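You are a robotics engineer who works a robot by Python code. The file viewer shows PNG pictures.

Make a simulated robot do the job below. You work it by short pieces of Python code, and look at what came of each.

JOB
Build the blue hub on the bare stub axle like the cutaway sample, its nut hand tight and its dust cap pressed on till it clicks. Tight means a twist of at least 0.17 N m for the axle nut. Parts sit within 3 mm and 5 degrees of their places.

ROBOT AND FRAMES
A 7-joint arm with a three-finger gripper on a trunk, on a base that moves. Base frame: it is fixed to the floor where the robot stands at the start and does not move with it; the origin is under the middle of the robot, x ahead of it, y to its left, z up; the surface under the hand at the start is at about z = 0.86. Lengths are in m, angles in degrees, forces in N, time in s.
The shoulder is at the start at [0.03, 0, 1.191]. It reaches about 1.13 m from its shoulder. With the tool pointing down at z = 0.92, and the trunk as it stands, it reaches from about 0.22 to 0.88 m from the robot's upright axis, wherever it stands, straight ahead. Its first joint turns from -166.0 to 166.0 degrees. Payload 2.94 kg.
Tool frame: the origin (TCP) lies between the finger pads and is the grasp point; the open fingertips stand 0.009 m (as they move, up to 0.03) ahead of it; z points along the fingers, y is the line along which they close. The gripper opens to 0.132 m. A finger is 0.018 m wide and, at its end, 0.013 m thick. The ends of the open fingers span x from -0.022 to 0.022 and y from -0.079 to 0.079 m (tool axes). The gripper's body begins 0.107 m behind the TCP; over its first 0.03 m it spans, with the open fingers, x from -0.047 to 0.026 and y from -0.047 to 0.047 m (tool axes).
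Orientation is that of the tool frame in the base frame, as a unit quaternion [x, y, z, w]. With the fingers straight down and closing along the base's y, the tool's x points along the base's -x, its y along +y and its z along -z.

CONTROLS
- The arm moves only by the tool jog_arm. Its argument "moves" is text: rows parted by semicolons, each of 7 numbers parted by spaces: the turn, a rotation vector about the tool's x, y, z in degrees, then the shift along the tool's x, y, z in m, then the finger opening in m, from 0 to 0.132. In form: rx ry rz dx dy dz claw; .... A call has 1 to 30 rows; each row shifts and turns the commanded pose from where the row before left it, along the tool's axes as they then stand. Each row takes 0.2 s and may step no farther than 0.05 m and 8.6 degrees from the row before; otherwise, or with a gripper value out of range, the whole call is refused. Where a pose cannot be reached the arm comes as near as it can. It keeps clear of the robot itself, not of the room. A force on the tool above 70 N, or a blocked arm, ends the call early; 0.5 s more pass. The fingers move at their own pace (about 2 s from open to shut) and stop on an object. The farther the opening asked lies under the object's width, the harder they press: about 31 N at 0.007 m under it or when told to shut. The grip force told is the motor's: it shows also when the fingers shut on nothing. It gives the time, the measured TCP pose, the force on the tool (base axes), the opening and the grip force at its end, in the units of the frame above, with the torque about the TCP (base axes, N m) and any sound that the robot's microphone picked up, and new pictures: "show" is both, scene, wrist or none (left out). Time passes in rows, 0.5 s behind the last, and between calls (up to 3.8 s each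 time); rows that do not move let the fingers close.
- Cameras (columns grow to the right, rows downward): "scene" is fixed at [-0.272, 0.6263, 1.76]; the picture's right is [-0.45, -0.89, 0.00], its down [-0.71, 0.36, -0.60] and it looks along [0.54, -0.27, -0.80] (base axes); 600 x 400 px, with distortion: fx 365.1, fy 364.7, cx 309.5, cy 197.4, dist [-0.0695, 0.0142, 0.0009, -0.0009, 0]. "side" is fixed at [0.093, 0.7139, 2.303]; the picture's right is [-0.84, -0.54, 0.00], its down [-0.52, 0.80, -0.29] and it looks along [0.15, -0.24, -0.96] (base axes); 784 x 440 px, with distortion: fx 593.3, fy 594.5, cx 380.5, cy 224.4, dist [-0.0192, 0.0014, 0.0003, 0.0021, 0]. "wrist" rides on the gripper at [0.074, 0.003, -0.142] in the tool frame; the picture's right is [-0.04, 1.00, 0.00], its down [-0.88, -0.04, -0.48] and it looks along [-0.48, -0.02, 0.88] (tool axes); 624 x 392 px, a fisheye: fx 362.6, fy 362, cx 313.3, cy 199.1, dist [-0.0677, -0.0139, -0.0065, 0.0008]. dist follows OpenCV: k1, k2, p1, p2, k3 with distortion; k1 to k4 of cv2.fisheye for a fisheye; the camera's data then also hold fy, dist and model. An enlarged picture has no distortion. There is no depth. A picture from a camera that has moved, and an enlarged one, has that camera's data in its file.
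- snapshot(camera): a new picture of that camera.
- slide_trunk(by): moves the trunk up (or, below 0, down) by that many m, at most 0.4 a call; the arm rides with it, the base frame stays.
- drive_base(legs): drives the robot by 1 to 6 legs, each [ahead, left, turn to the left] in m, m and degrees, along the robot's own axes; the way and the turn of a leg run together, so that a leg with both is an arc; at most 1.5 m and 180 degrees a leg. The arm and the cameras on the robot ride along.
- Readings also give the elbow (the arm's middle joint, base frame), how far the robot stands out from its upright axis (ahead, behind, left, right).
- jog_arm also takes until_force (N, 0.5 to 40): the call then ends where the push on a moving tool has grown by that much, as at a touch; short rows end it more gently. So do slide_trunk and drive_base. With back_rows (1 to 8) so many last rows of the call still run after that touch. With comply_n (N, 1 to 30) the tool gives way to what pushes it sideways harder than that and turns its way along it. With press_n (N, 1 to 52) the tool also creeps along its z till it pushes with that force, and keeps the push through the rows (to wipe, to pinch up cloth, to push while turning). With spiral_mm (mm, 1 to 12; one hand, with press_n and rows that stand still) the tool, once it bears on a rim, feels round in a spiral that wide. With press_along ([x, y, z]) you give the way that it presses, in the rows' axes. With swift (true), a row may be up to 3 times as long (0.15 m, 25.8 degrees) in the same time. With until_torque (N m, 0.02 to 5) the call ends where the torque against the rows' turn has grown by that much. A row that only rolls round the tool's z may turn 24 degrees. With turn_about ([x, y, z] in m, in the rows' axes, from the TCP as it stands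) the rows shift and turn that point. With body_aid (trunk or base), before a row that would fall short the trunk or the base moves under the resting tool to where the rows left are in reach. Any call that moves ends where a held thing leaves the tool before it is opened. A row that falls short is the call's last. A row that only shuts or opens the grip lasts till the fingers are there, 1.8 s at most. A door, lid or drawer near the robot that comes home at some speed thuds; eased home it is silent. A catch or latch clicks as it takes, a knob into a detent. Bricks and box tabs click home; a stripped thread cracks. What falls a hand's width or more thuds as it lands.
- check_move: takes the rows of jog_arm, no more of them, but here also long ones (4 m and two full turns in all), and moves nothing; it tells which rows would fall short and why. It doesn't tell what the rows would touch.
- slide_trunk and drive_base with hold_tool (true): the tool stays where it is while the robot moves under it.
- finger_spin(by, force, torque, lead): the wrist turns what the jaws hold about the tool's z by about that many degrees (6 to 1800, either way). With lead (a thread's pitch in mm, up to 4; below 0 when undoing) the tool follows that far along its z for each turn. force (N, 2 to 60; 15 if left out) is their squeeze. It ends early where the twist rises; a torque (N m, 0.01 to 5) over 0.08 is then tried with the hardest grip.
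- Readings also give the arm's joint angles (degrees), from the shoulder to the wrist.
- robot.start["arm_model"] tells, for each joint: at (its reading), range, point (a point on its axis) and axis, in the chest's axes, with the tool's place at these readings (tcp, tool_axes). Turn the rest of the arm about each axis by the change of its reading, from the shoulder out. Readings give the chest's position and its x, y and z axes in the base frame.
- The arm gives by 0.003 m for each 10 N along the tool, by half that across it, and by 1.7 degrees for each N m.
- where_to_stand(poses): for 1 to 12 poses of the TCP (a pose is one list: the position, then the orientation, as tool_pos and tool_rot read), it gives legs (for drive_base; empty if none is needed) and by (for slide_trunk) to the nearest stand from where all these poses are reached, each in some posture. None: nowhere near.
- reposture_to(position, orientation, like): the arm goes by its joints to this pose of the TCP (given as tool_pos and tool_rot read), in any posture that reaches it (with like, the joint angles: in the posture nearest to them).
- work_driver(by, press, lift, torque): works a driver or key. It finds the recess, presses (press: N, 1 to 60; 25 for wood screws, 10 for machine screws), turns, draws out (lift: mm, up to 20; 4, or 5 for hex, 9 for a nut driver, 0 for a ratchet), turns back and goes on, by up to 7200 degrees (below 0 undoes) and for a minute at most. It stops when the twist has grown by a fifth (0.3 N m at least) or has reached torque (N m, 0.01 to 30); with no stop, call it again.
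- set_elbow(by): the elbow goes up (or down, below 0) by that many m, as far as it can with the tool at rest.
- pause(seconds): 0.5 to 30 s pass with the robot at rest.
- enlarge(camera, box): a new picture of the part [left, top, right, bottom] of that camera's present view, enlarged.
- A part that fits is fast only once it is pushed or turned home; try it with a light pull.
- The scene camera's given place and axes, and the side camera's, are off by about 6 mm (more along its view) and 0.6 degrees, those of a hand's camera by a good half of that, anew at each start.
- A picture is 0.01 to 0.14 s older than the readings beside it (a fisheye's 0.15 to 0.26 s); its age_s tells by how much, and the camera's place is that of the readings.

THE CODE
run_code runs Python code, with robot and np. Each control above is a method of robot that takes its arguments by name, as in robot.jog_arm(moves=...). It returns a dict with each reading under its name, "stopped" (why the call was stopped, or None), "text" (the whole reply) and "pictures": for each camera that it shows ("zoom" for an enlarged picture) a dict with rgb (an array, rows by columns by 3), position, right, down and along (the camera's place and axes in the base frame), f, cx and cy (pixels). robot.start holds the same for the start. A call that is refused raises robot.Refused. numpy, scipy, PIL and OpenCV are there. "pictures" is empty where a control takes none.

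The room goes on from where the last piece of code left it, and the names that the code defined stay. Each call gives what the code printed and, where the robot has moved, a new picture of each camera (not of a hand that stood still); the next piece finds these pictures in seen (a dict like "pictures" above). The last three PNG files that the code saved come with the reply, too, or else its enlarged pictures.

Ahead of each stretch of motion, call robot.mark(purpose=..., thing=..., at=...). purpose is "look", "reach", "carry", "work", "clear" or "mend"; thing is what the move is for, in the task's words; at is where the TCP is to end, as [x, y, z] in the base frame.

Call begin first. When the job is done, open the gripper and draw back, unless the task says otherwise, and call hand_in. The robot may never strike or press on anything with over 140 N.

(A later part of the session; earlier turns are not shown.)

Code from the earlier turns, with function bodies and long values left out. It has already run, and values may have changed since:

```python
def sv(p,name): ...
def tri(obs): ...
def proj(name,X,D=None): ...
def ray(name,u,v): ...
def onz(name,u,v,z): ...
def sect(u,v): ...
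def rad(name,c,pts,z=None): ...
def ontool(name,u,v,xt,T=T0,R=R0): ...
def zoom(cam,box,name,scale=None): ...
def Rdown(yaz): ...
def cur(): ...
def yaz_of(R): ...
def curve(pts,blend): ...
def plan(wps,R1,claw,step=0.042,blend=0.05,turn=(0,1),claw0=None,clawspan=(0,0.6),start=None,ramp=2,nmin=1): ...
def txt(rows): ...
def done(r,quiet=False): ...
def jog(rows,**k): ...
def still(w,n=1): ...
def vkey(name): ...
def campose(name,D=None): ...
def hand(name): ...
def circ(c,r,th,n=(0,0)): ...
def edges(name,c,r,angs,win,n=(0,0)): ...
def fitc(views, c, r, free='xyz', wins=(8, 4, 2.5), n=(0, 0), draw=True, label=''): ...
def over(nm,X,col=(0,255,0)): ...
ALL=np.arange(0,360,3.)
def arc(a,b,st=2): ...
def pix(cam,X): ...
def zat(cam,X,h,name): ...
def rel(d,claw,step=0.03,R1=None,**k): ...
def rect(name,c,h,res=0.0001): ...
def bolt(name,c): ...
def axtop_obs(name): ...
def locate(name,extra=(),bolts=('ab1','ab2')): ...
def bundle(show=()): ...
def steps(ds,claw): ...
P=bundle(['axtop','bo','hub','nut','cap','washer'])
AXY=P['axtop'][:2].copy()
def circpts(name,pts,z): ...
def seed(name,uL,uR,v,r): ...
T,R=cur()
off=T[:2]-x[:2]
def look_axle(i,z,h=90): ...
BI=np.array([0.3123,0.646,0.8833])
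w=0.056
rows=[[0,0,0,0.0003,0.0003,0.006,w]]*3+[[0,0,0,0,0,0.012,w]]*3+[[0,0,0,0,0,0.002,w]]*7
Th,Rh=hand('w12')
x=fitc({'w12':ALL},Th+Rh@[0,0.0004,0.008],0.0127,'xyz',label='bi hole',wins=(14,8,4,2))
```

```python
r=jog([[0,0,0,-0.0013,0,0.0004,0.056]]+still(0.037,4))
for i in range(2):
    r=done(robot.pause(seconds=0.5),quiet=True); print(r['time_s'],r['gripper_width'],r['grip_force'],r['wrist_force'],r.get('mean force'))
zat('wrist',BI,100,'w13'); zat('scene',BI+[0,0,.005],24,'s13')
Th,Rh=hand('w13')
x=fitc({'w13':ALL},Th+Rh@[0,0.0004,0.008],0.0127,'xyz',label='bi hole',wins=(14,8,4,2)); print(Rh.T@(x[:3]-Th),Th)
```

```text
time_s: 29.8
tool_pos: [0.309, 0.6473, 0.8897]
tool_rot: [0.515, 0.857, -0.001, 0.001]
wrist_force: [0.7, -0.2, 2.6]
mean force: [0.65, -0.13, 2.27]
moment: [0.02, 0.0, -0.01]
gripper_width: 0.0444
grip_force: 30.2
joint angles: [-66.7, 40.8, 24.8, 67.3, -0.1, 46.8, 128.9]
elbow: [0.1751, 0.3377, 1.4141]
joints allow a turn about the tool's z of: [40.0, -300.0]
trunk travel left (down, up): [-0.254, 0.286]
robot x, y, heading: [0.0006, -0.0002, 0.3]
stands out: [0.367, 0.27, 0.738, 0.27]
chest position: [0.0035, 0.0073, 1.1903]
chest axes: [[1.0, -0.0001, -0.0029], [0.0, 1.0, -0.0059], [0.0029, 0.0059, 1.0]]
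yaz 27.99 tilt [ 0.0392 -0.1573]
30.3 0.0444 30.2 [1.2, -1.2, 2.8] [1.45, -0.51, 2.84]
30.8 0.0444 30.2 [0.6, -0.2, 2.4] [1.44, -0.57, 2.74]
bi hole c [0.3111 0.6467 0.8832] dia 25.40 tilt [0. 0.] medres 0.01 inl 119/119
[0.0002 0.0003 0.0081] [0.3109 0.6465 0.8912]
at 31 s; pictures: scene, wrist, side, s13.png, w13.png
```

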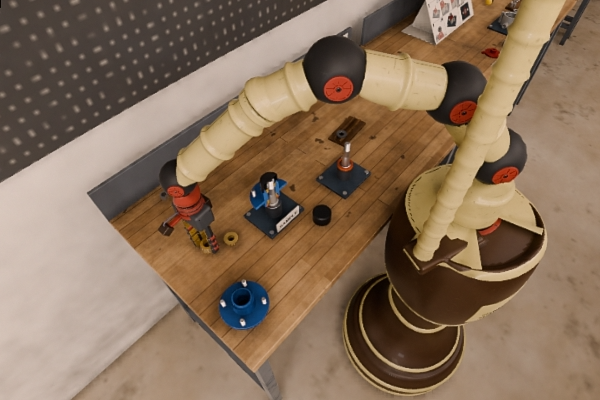

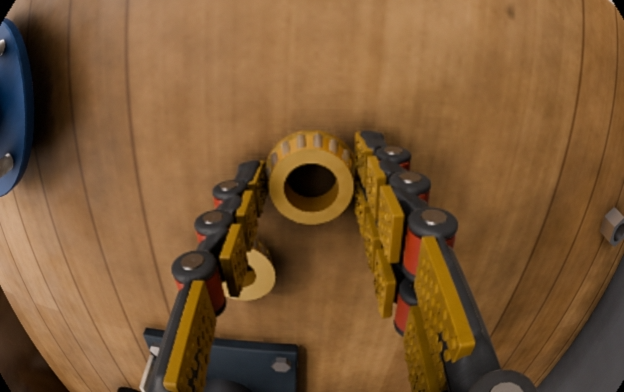

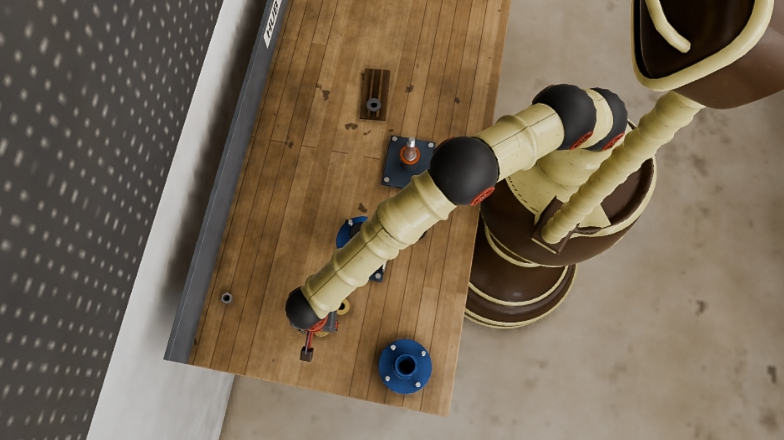

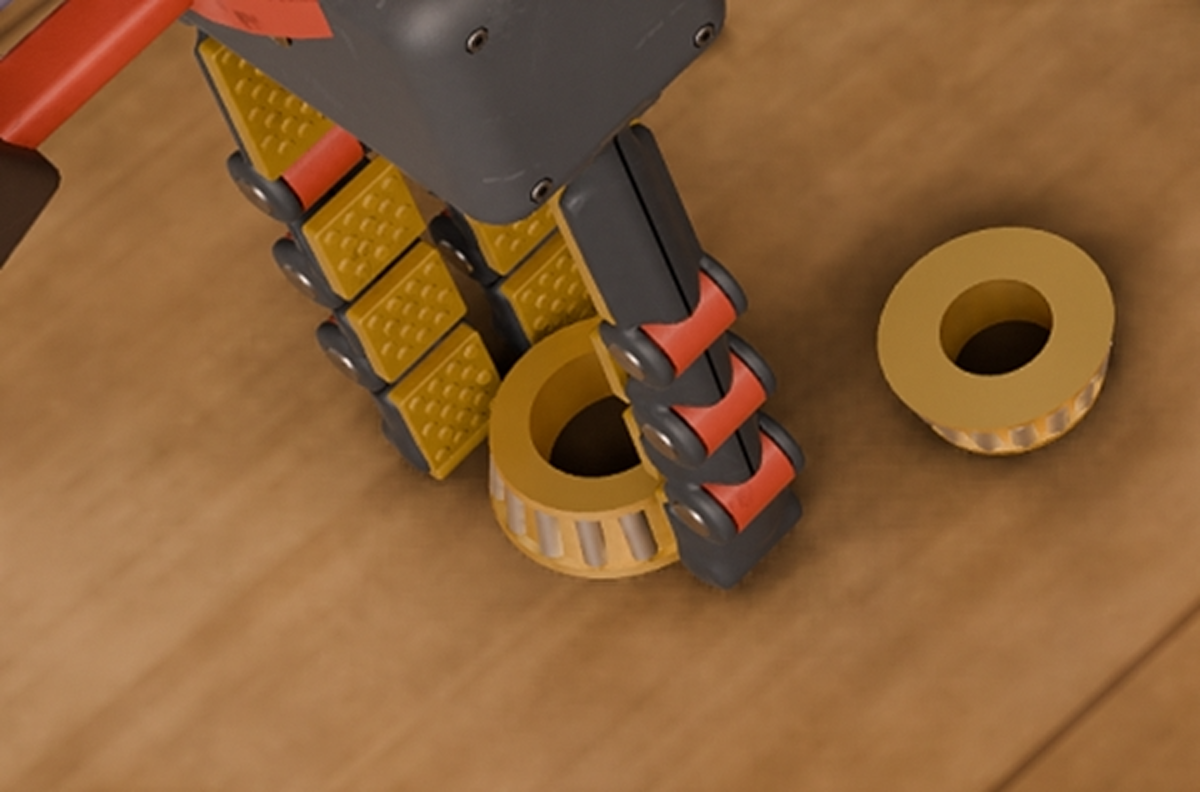

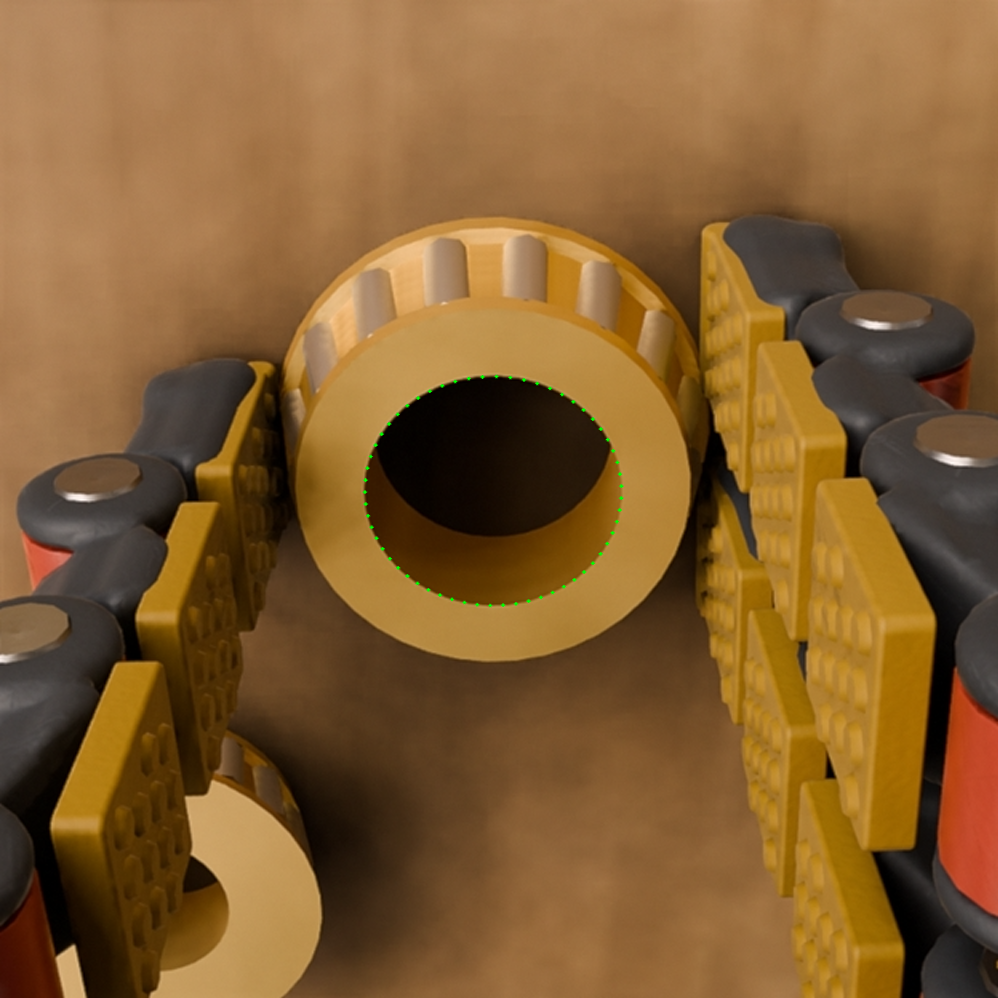

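```python
robot.mark(purpose='carry',thing='big inner bearing',at=[*AXY,0.960])
r=jog([[0,0,0,0,0,-d,0.037] for d in (0.001,0.002,0.003,0.004)])
zat('wrist',BI,100,'w14'); zat('scene',BI+[0,0,.005],24,'s14')
Th,Rh=hand('w14')
x=fitc({'w14':ALL},Th+Rh@[0,0.0004,0.008],0.0127,'xyz',label='bi hole',wins=(14,8,4,2)); print(Rh.T@(x[:3]-Th),Th)
```

```text
time_s: 32.1
tool_pos: [0.3096, 0.6476, 0.8981]
tool_rot: [0.515, 0.857, -0.002, 0.0]
wrist_force: [-0.3, 1.1, -0.8]
moment: [-0.01, -0.02, 0.01]
gripper_width: 0.0444
grip_force: 30.5
joint angles: [-66.6, 40.3, 24.5, 67.4, -0.1, 47.6, 128.7]
elbow: [0.1761, 0.3356, 1.4199]
joints allow a turn about the tool's z of: [40.0, -300.0]
trunk travel left (down, up): [-0.254, 0.286]
robot x, y, heading: [0.0006, -0.0002, 0.3]
stands out: [0.369, 0.27, 0.739, 0.27]
chest position: [0.0035, 0.0078, 1.1902]
chest axes: [[1.0, 0.0, -0.0029], [0.0, 1.0, -0.0064], [0.0029, 0.0064, 1.0]]
yaz 27.99 tilt [-0.1181 -0.1965]
bi hole c [0.3125 0.6487 0.8906] dia 25.40 tilt [0. 0.] medres 0.01 inl 120/120
[0.0002 0.0002 0.0082] [0.3124 0.6485 0.8988]
at 32 s; pictures: scene, wrist, side, s14.png, w14.png
```

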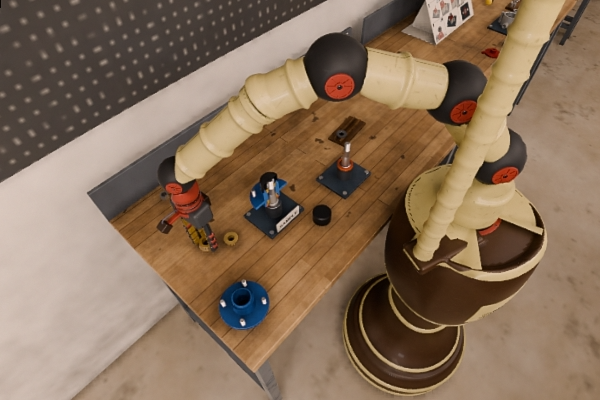

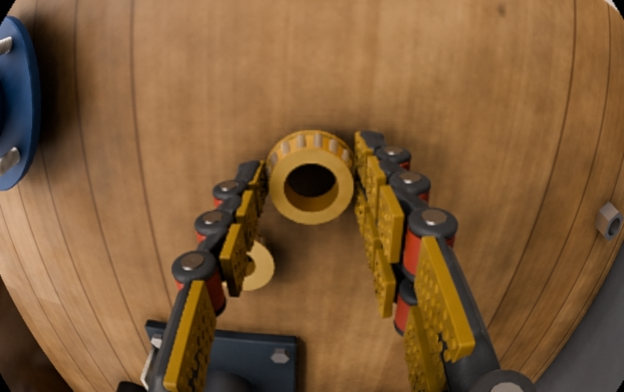

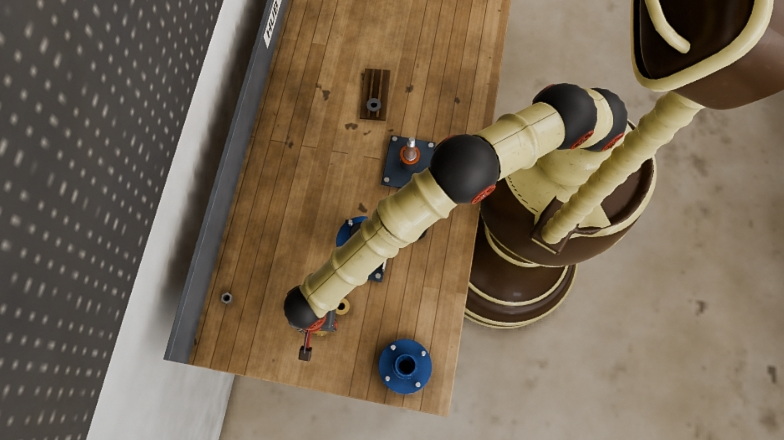

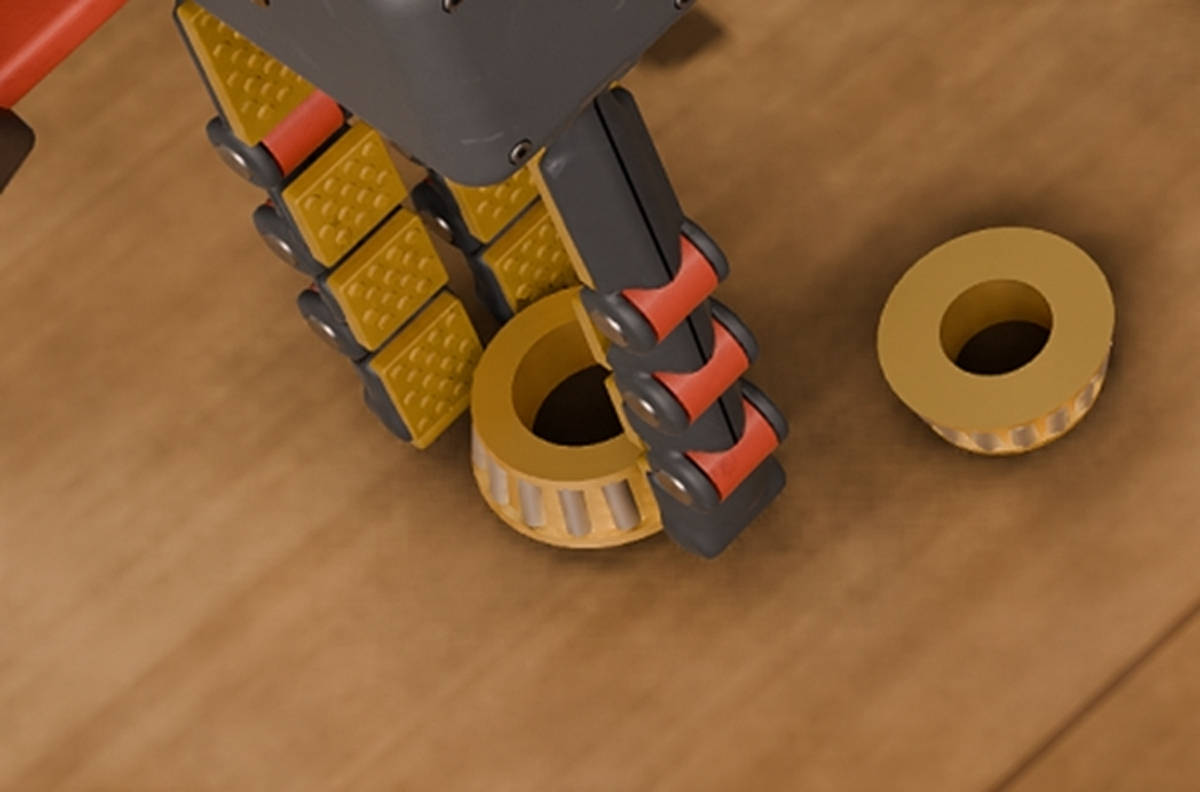

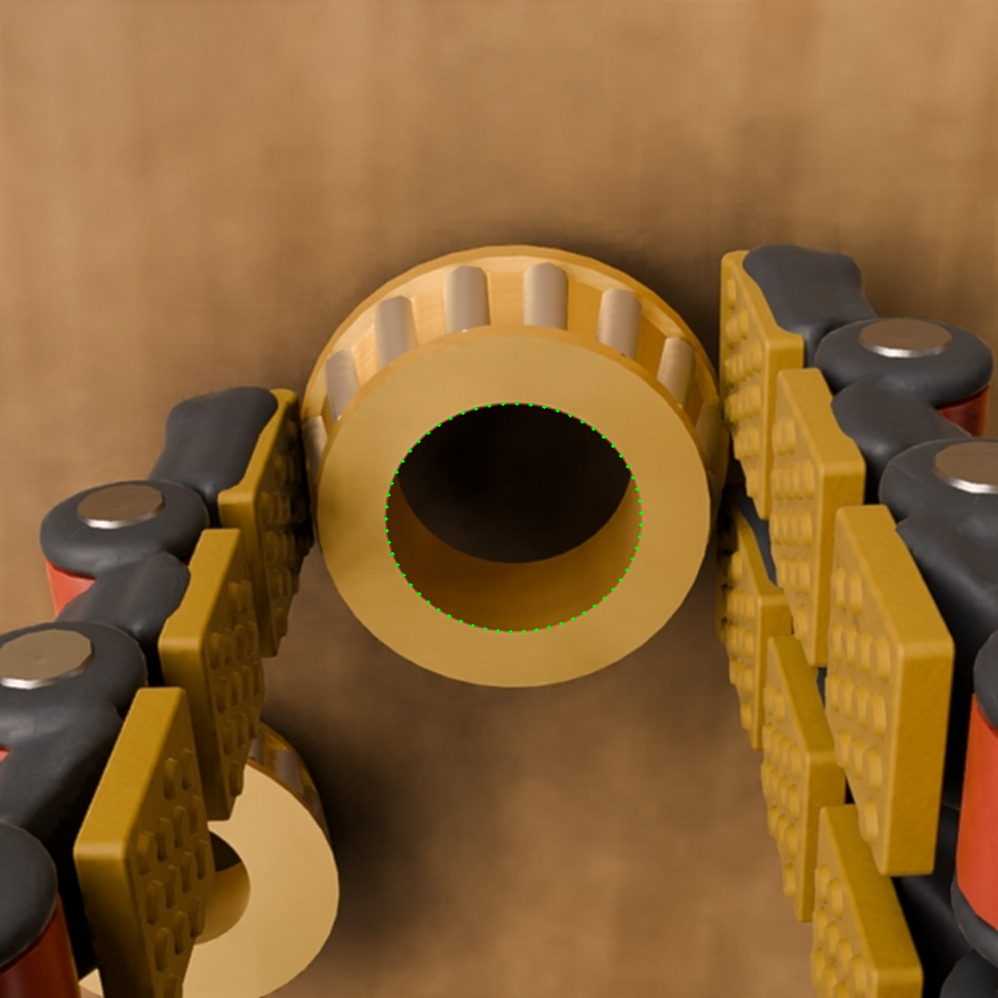

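```python
T,R=cur(); tg=AXY-[0.0010,0.0003]
rows=plan([[T[0],T[1],1.082],[*tg,1.082],[*tg,1.055]],Rdown(28),0.037,blend=[0.11,0.05],step=0.034,ramp=5)
print(len(rows)); r=jog(rows)
if not r['stopped']:
    look_axle(15,1.04)
    locate('w15b')
    Th,Rh=hand('w15')
    x=fitc({'w15':ALL},Th+Rh@[0.0002,0.0003,0.0082],0.0127,'xyz',label='bi hole',wins=(10,6,4,2),draw=False); print(Rh.T@(x[:3]-Th))
    x=fitc({'w15':ALL,'s15':ALL},x[:3],0.0127,'xyzab',label='bi hole',wins=(4,2))
```

```text
24
time_s: 37.3
tool_pos: [0.3595, 0.1786, 1.0548]
tool_rot: [0.515, 0.857, 0.002, 0.002]
wrist_force: [0.1, -0.5, -1.0]
moment: [0.0, 0.03, 0.0]
gripper_width: 0.0391
grip_force: 9.8
joint angles: [-28.3, -13.4, 32.9, 118.7, -0.1, 41.3, 90.3]
elbow: [0.0849, 0.0289, 1.6073]
joints allow a turn about the tool's z of: [80.0, -260.0]
trunk travel left (down, up): [-0.254, 0.286]
robot x, y, heading: [0.0006, -0.0002, 0.3]
stands out: [0.423, 0.27, 0.307, 0.27]
chest position: [0.0025, 0.0026, 1.19]
chest axes: [[1.0, 0.0, -0.0025], [0.0, 1.0, -0.0021], [0.0025, 0.0021, 1.0]]
yaz 27.99 tilt [0.3145 0.0784]
ab1 area 132.7 [0.5 2.4]
ab2 area 130.8 [-1.7  1.5]
view [-0.0968  0.6138 -0.7074] [-0.0186 -0.0198  0.0285] [ 0.6  0.4 -0.6 -0.2]
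bi hole c [0.3606 0.1774 1.0482] dia 25.40 tilt [0. 0.] medres 0.86 inl 51/85
[-0.0003 -0.0001  0.009 ]
bi hole c [0.3606 0.1774 1.0479] dia 25.40 tilt [-1.38  0.16] medres 0.74 inl 107/163
at 37 s; pictures: scene, wrist, side, w15b.png, w15.png, s15.png
```

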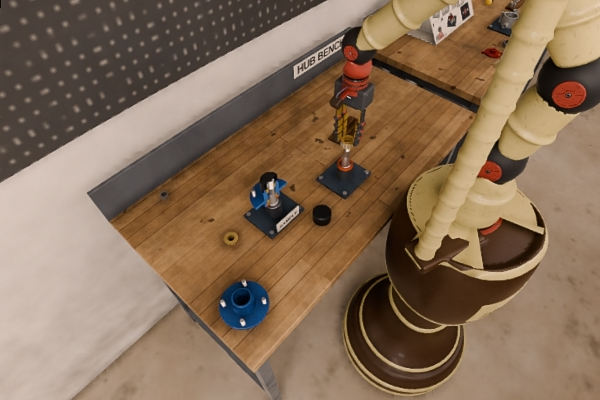

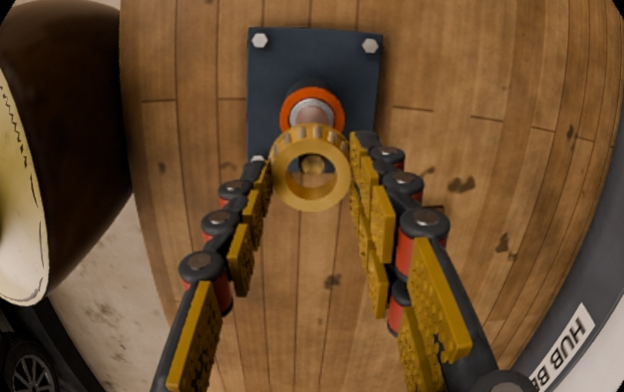

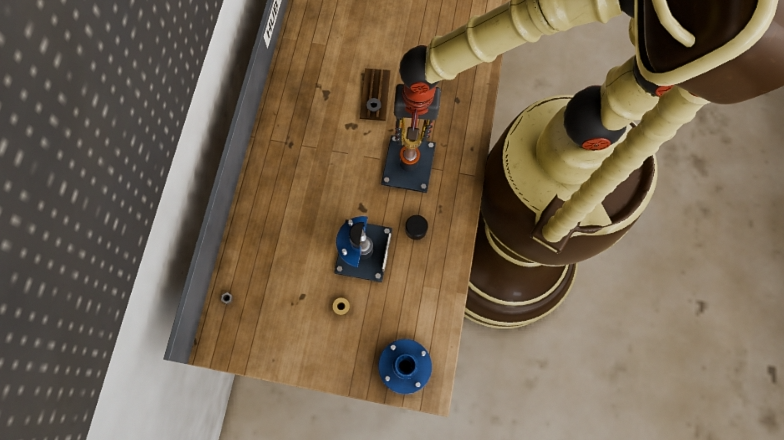

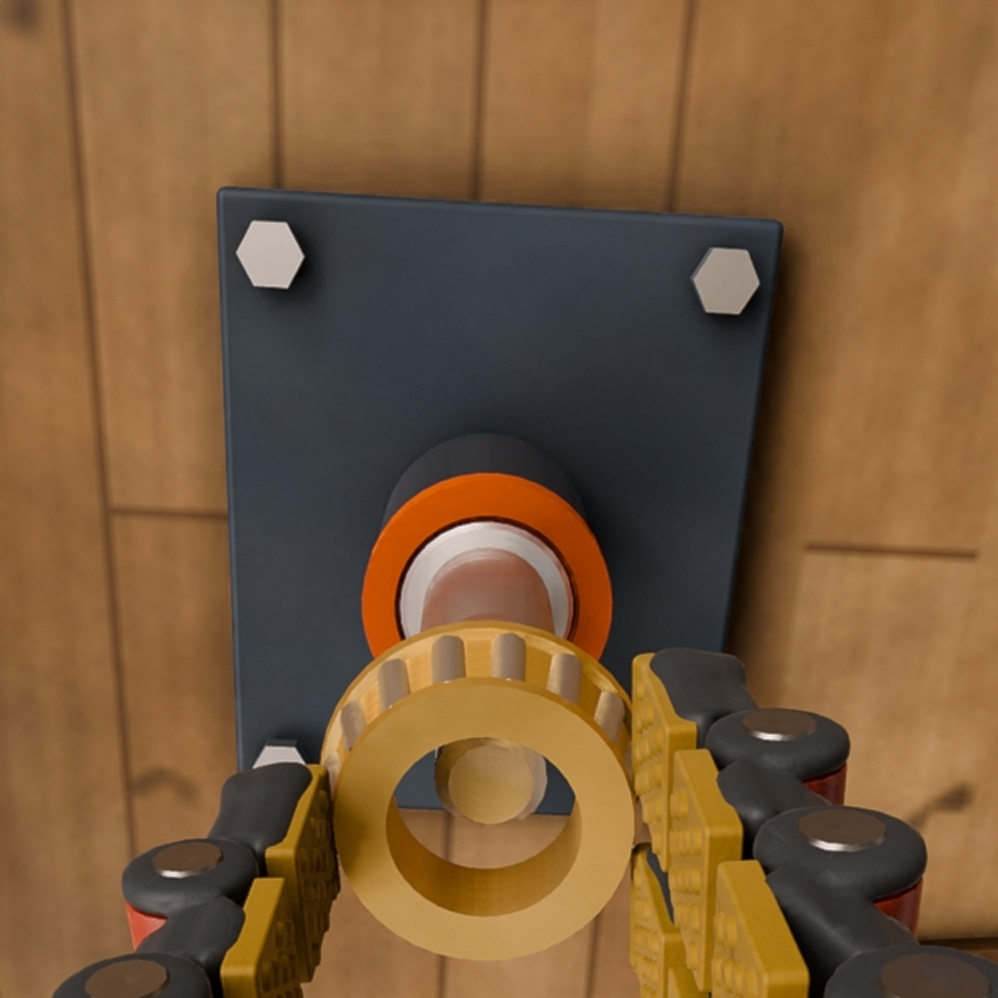

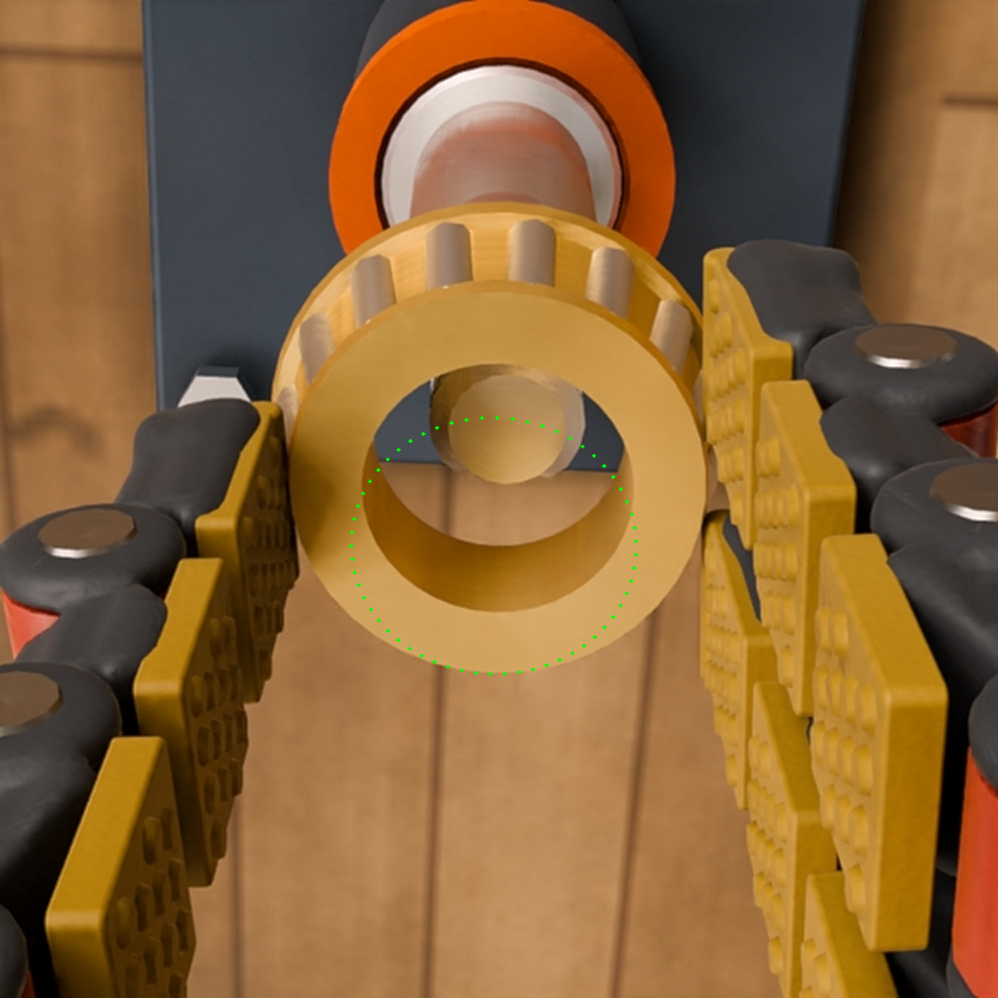

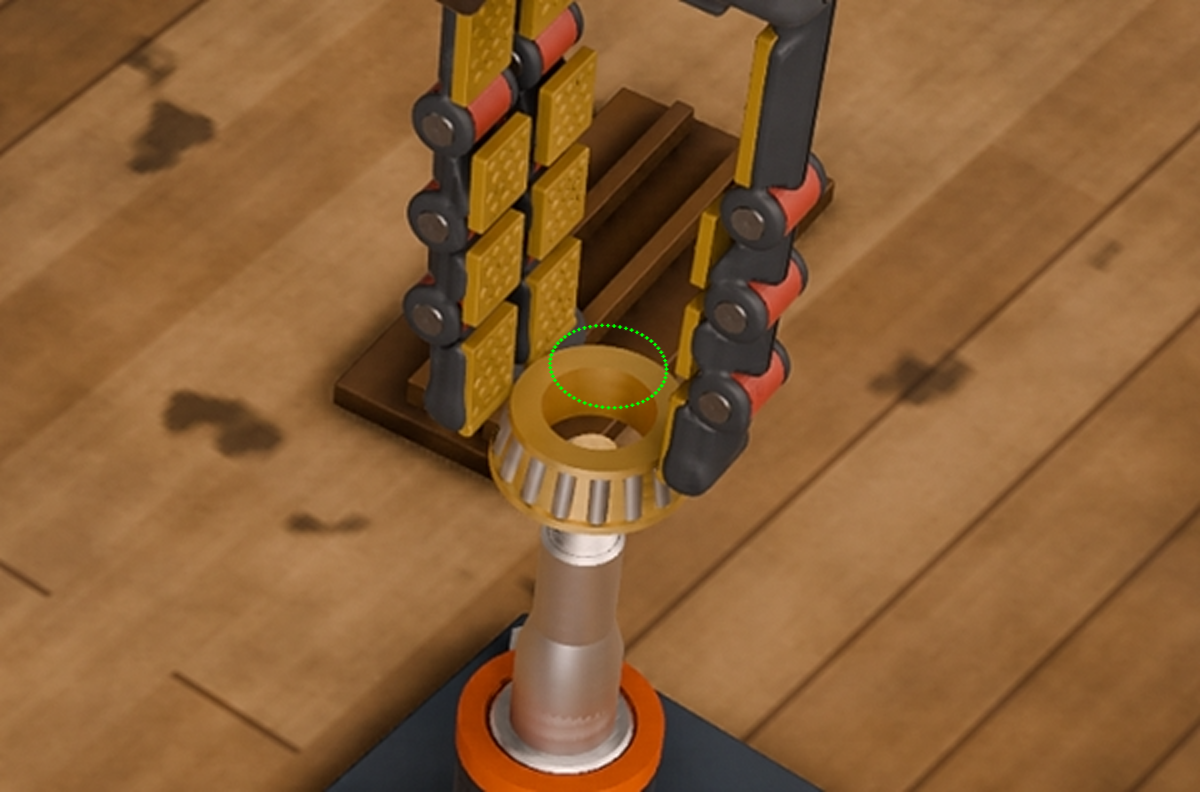

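```python
x=fitc({'w15':ALL},seed('w15',363,633,487,0.0127),0.0127,'xyz',label='bi hole',wins=(10,6,4,2),draw=False); print(Rh.T@(x[:3]-Th))
x=fitc({'w15':ALL,'s15':ALL},x[:3],0.0127,'xyzab',label='bi hole',wins=(4,2),draw=False)
print('axle tip seen',onz('w15',506,429,P['axtop'][2]),AXY)
assert np.linalg.norm(x[:2]-AXY)<0.003 and np.degrees(np.hypot(*x[4:]))<4
d=np.r_[AXY-x[:2],0.972+0.016-x[2]]; print(d)
r=jog(rel(d,0.037,step=0.014))
zat('scene',[*AXY,0.98],30,'s16'); zat('wrist',[*AXY,0.98],100,'w16')
```

```text
bi hole c [0.3604 0.1787 1.0383] dia 25.40 tilt [0. 0.] medres 0.25 inl 118/118
[0.001  0.0003 0.0189]
bi hole c [0.3606 0.1783 1.0374] dia 25.40 tilt [-1.5   0.71] medres 0.16 inl 151/160
axle tip seen [0.3614 0.1786 1.0221] [0.3611 0.1784]
[ 0.0005  0.0001 -0.0494]
time_s: 38.9
tool_pos: [0.3592, 0.1785, 1.0048]
tool_rot: [0.515, 0.857, 0.002, 0.001]
wrist_force: [0.1, -0.3, -1.0]
moment: [0.02, 0.03, 0.0]
gripper_width: 0.0391
grip_force: 9.3
joint angles: [-28.4, -9.9, 36.8, 118.4, 0.0, 34.2, 90.4]
elbow: [0.1184, 0.0486, 1.5927]
joints allow a turn about the tool's z of: [80.0, -260.0]
trunk travel left (down, up): [-0.254, 0.286]
robot x, y, heading: [0.0006, -0.0002, 0.3]
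stands out: [0.424, 0.27, 0.307, 0.27]
chest position: [0.0027, 0.0026, 1.19]
chest axes: [[1.0, 0.0, -0.0027], [0.0, 1.0, -0.0021], [0.0027, 0.0021, 1.0]]
yaz 27.99 tilt [0.2163 0.1374]
at 39 s; pictures: scene, wrist, side, s16.png, w16.png
```

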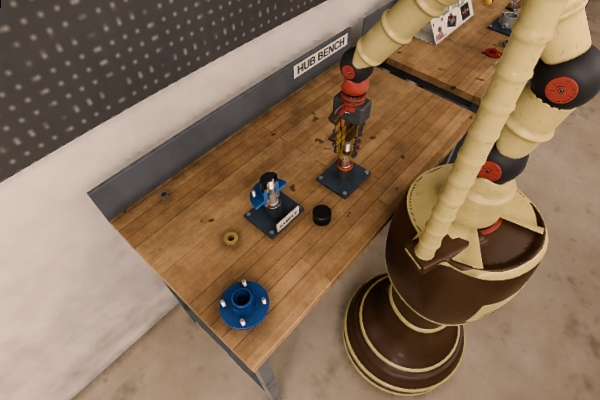

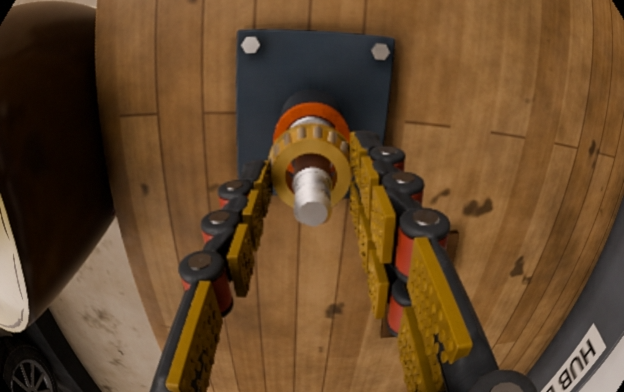

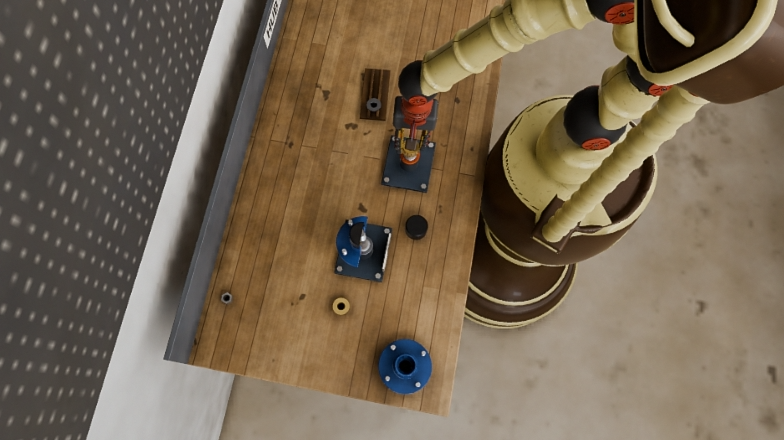

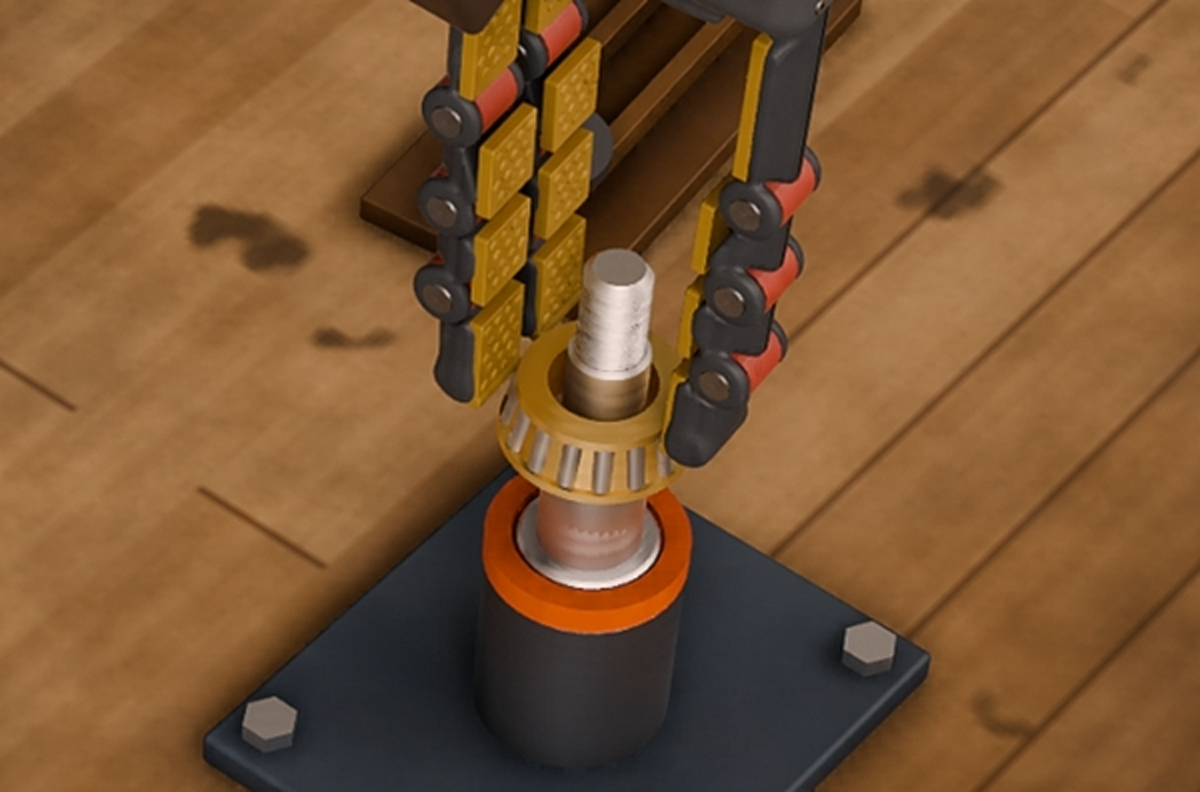

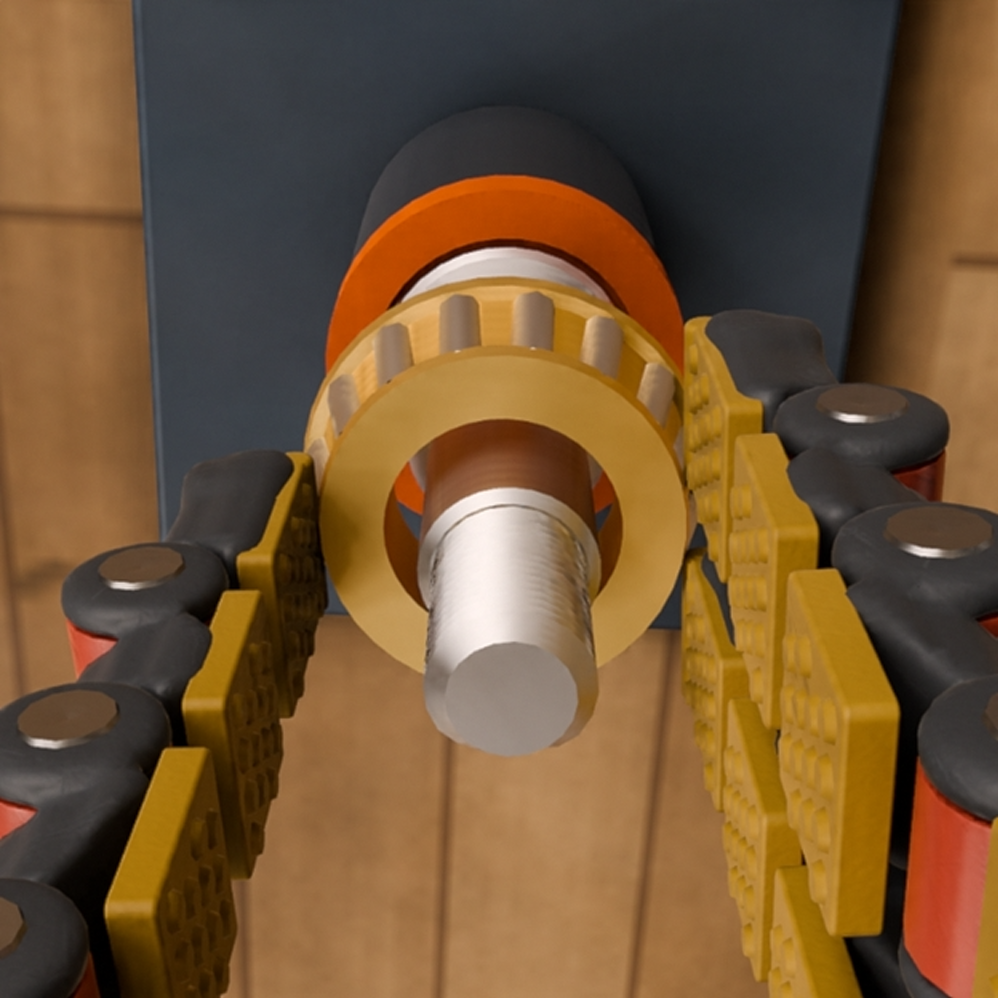

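```python
zoom('wrist',[205,0,425,220],'w16b'); locate('w16b',[('w16',P['axtop'],np.array([511,698.5]))])
x=fitc({'w16':arc(-30,260),'s16':arc(0,270)},seed('w16',385,623,524,0.0127),0.0127,'xyz',label='bi hole',wins=(8,4,2),draw=False)
d=AXY-x[:2]; print(d); assert np.linalg.norm(d)<0.002
r=jog(steps([[*d,-0.004]]+[[0,0,-0.005]]*5+[[0,0,-0.003]]*5,0.037),until_force=7)
zat('scene',[*AXY,0.96],30,'s17'); zat('wrist',[*AXY,0.95],100,'w17')
x=fitc({'s17':arc(40,230)},[*AXY,0.9515],0.0195,'z',label='bi top',wins=(6,4,2))
```

```text
ab1 area 130.8 [-4.2  4.4]
ab2 area 129.9 [-7.   3.4]
view [-0.915   1.1109 -0.9855] [-0.006  -0.0361  0.0338] [ 0.3  0.2 -0.3 -0.3 -0.1  0.1]
bi hole c [0.36   0.1792 0.9891] dia 25.40 tilt [0. 0.] medres 0.22 inl 183/198
[ 0.0011 -0.0008]
time_s: 41.5
tool_pos: [0.3605, 0.1776, 0.9695]
tool_rot: [0.515, 0.857, 0.001, 0.001]
wrist_force: [-1.6, 1.4, -0.7]
moment: [0.01, 0.07, 0.0]
gripper_width: 0.0386
grip_force: 8.6
joint angles: [-28.0, -6.9, 39.5, 117.5, 0.1, 29.4, 89.9]
elbow: [0.1462, 0.0615, 1.5776]
joints allow a turn about the tool's z of: [80.0, -260.0]
trunk travel left (down, up): [-0.254, 0.286]
robot x, y, heading: [0.0006, -0.0002, 0.3]
stands out: [0.425, 0.27, 0.308, 0.27]
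chest position: [0.0024, 0.0028, 1.1899]
chest axes: [[1.0, 0.0, -0.0025], [0.0, 1.0, -0.0023], [0.0025, 0.0023, 1.0]]
stopped in row 11: the force on the tool changed by as much as was asked; the commanded pose now lies on the row's line, as far along as the tool got
yaz 27.99 tilt [0.1573 0.0392]
bi top c [0.3611 0.1784 0.95  ] dia 39.00 tilt [0. 0.] medres 0.23 inl 74/80
at 42 s; pictures: scene, wrist, side, w16b.png, w17.png, s17.png
```

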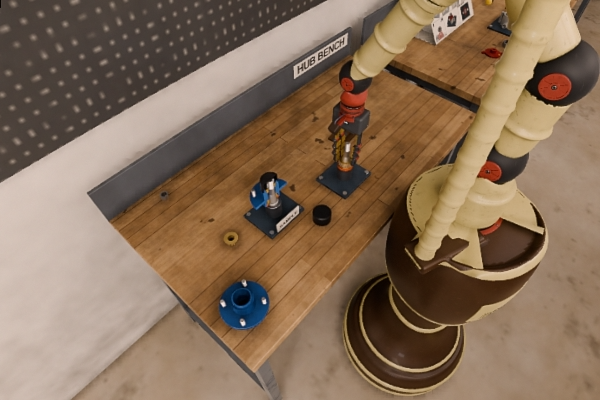

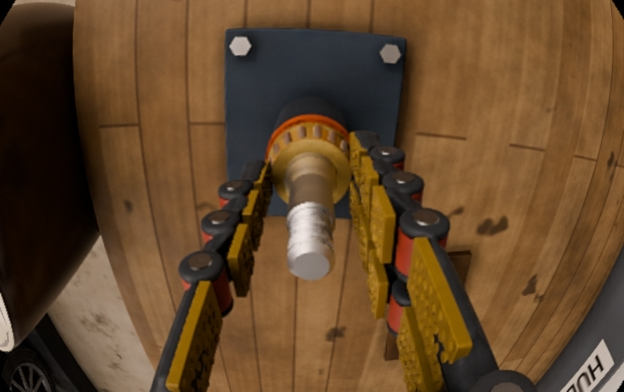

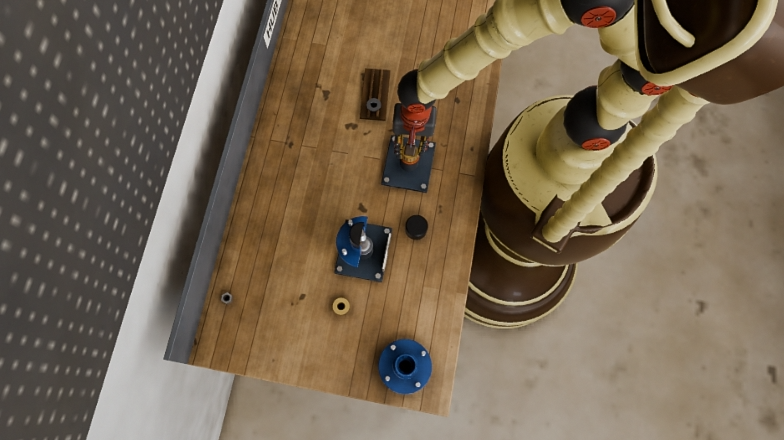

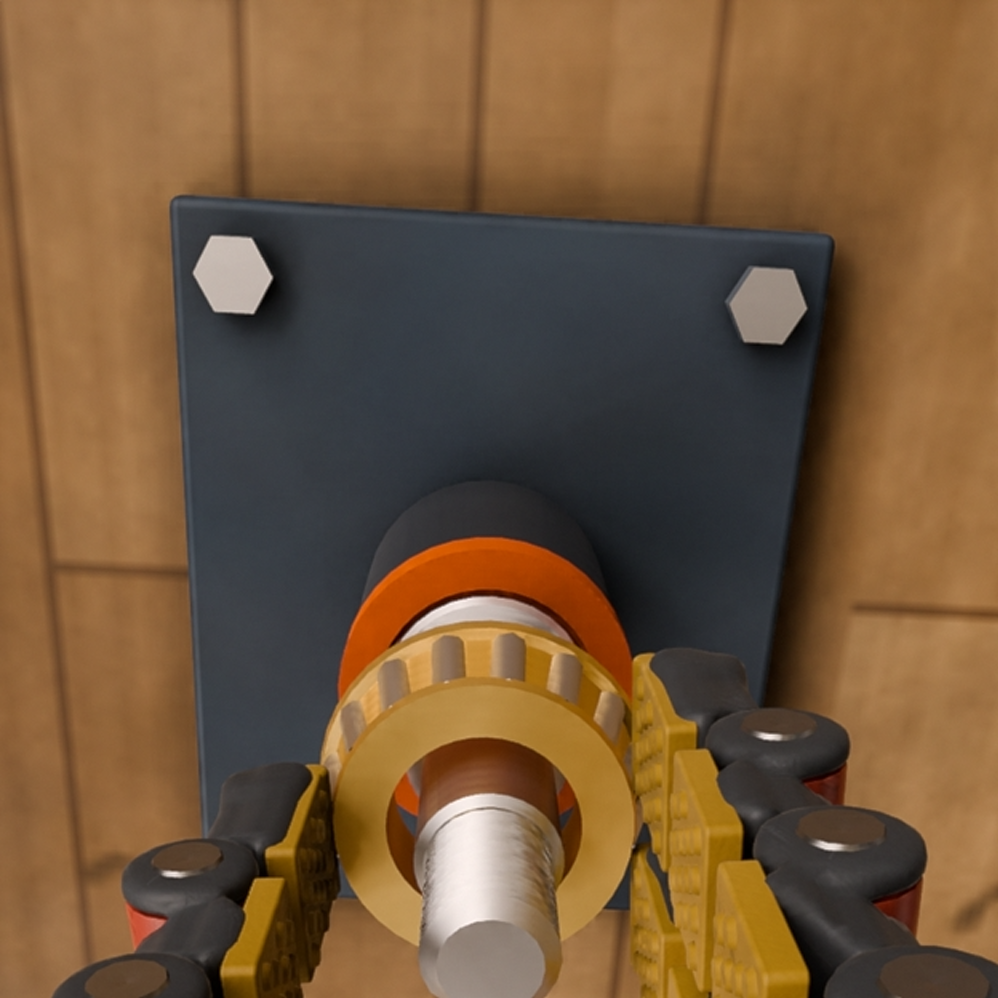

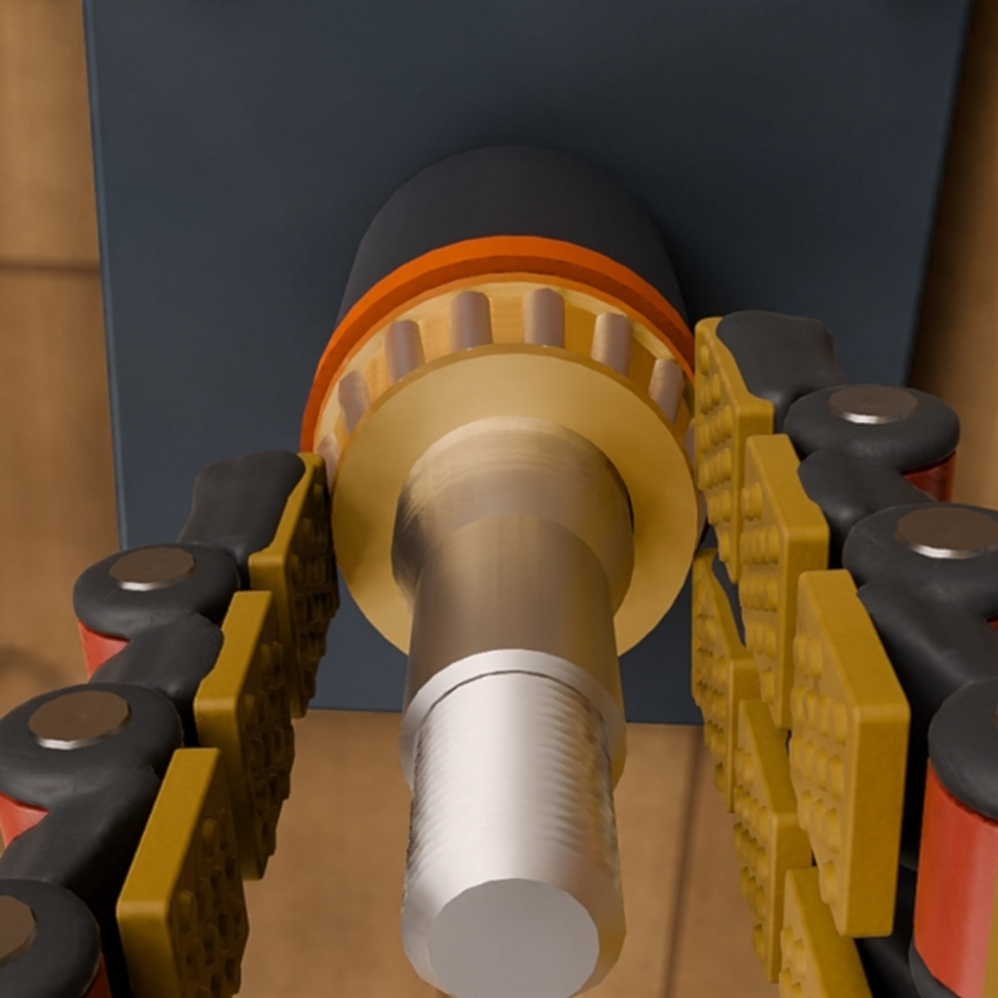

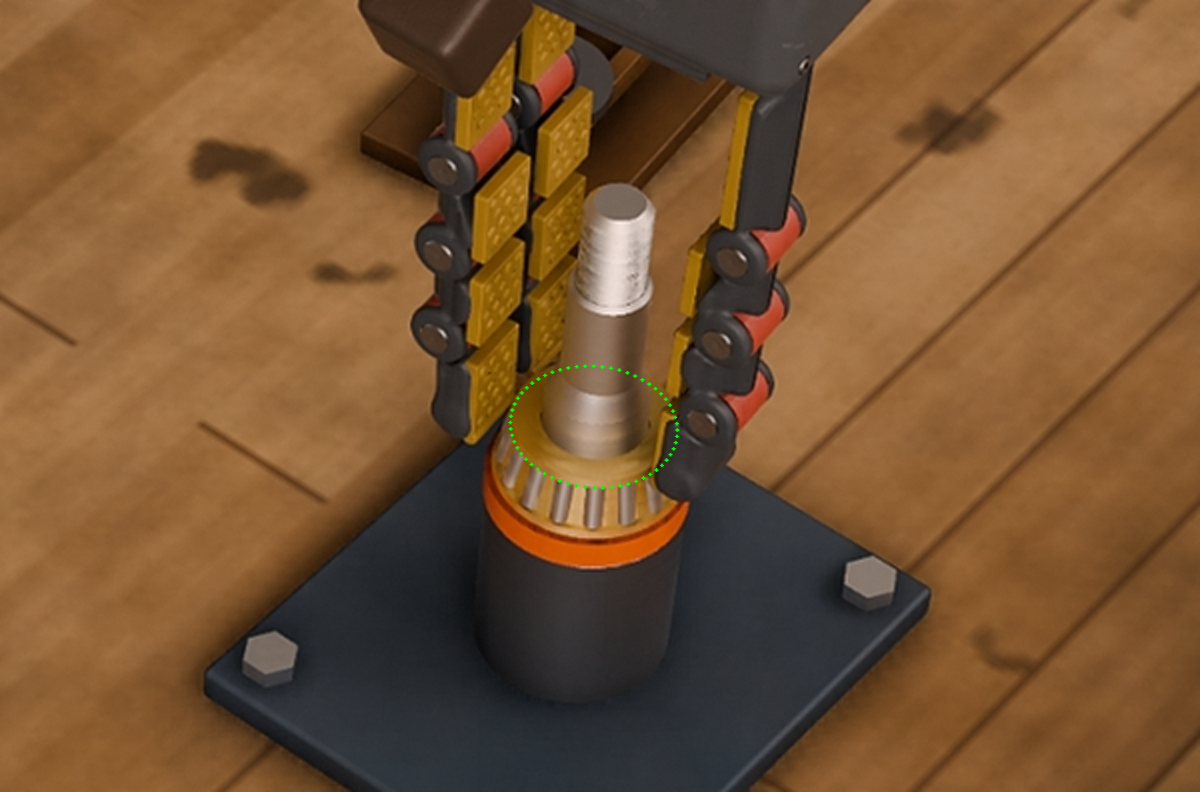

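```python
T,R=cur(); HB=P['hub']
robot.mark(purpose='clear',thing='big inner bearing',at=T.tolist())
r=done(robot.jog_arm(moves=txt(still(0.052))),quiet=True); print(r['gripper_width'])
T,R=cur()
rows=plan([[T[0],T[1],1.085],[HB[0]-0.001,HB[1],1.07],[HB[0]-0.001,HB[1],0.985]],Rdown(22.4),0.078,blend=[0.04,0.07],step=0.046)
print(len(rows),robot.check_move(moves=txt(rows))['text'])
robot.mark(purpose='reach',thing='blue hub',at=[HB[0],HB[1],0.927])
r=jog(rows)
zat('wrist',HB,140,'w18'); zat('scene',HB,40,'s18'); zat('scene',[*AXY,0.96],30,'s18a')
```

```text
0.0514
17 would fall short: row 15, 16 (row 15: the arm would meet the robot's body; short by 0.02 m and 0.0 degrees; no clear posture reaches the last pose from here; it does with the base -0.071 m ahead and 0.071 to the left; it does with the tool turned by [-6.0, 14.0, 0.0] degrees about the base axes; with body_aid the robot looks for a place from which the rows are in reach)
time_s: 46.8
tool_pos: [0.1017, 0.6022, 1.0468]
tool_rot: [0.552, 0.834, 0.0, 0.0]
wrist_force: [0.1, 0.0, 0.4]
moment: [0.01, -0.01, -0.01]
gripper_width: 0.0774
grip_force: 0.1
joint angles: [-83.4, 17.0, 26.0, 84.9, -0.2, 51.7, 150.4]
elbow: [0.0607, 0.2451, 1.5363]
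out of reach, approached as far as the arm can: row 15 (row 15: the arm would meet the robot's body; short by 0.019 m and 0.0 degrees)
joints allow a turn about the tool's z of: [20.0, -320.0]
trunk travel left (down, up): [-0.254, 0.286]
robot x, y, heading: [0.0006, -0.0002, 0.3]
stands out: [0.27, 0.27, 0.695, 0.27]
chest position: [0.0003, 0.0065, 1.1893]
chest axes: [[1.0, 0.0, -0.0011], [0.0, 1.0, -0.0053], [0.0011, 0.0053, 1.0]]
yaz 23.00 tilt [0. 0.]
at 47 s; pictures: scene, wrist, side, w18.png, s18.png, s18a.png
```

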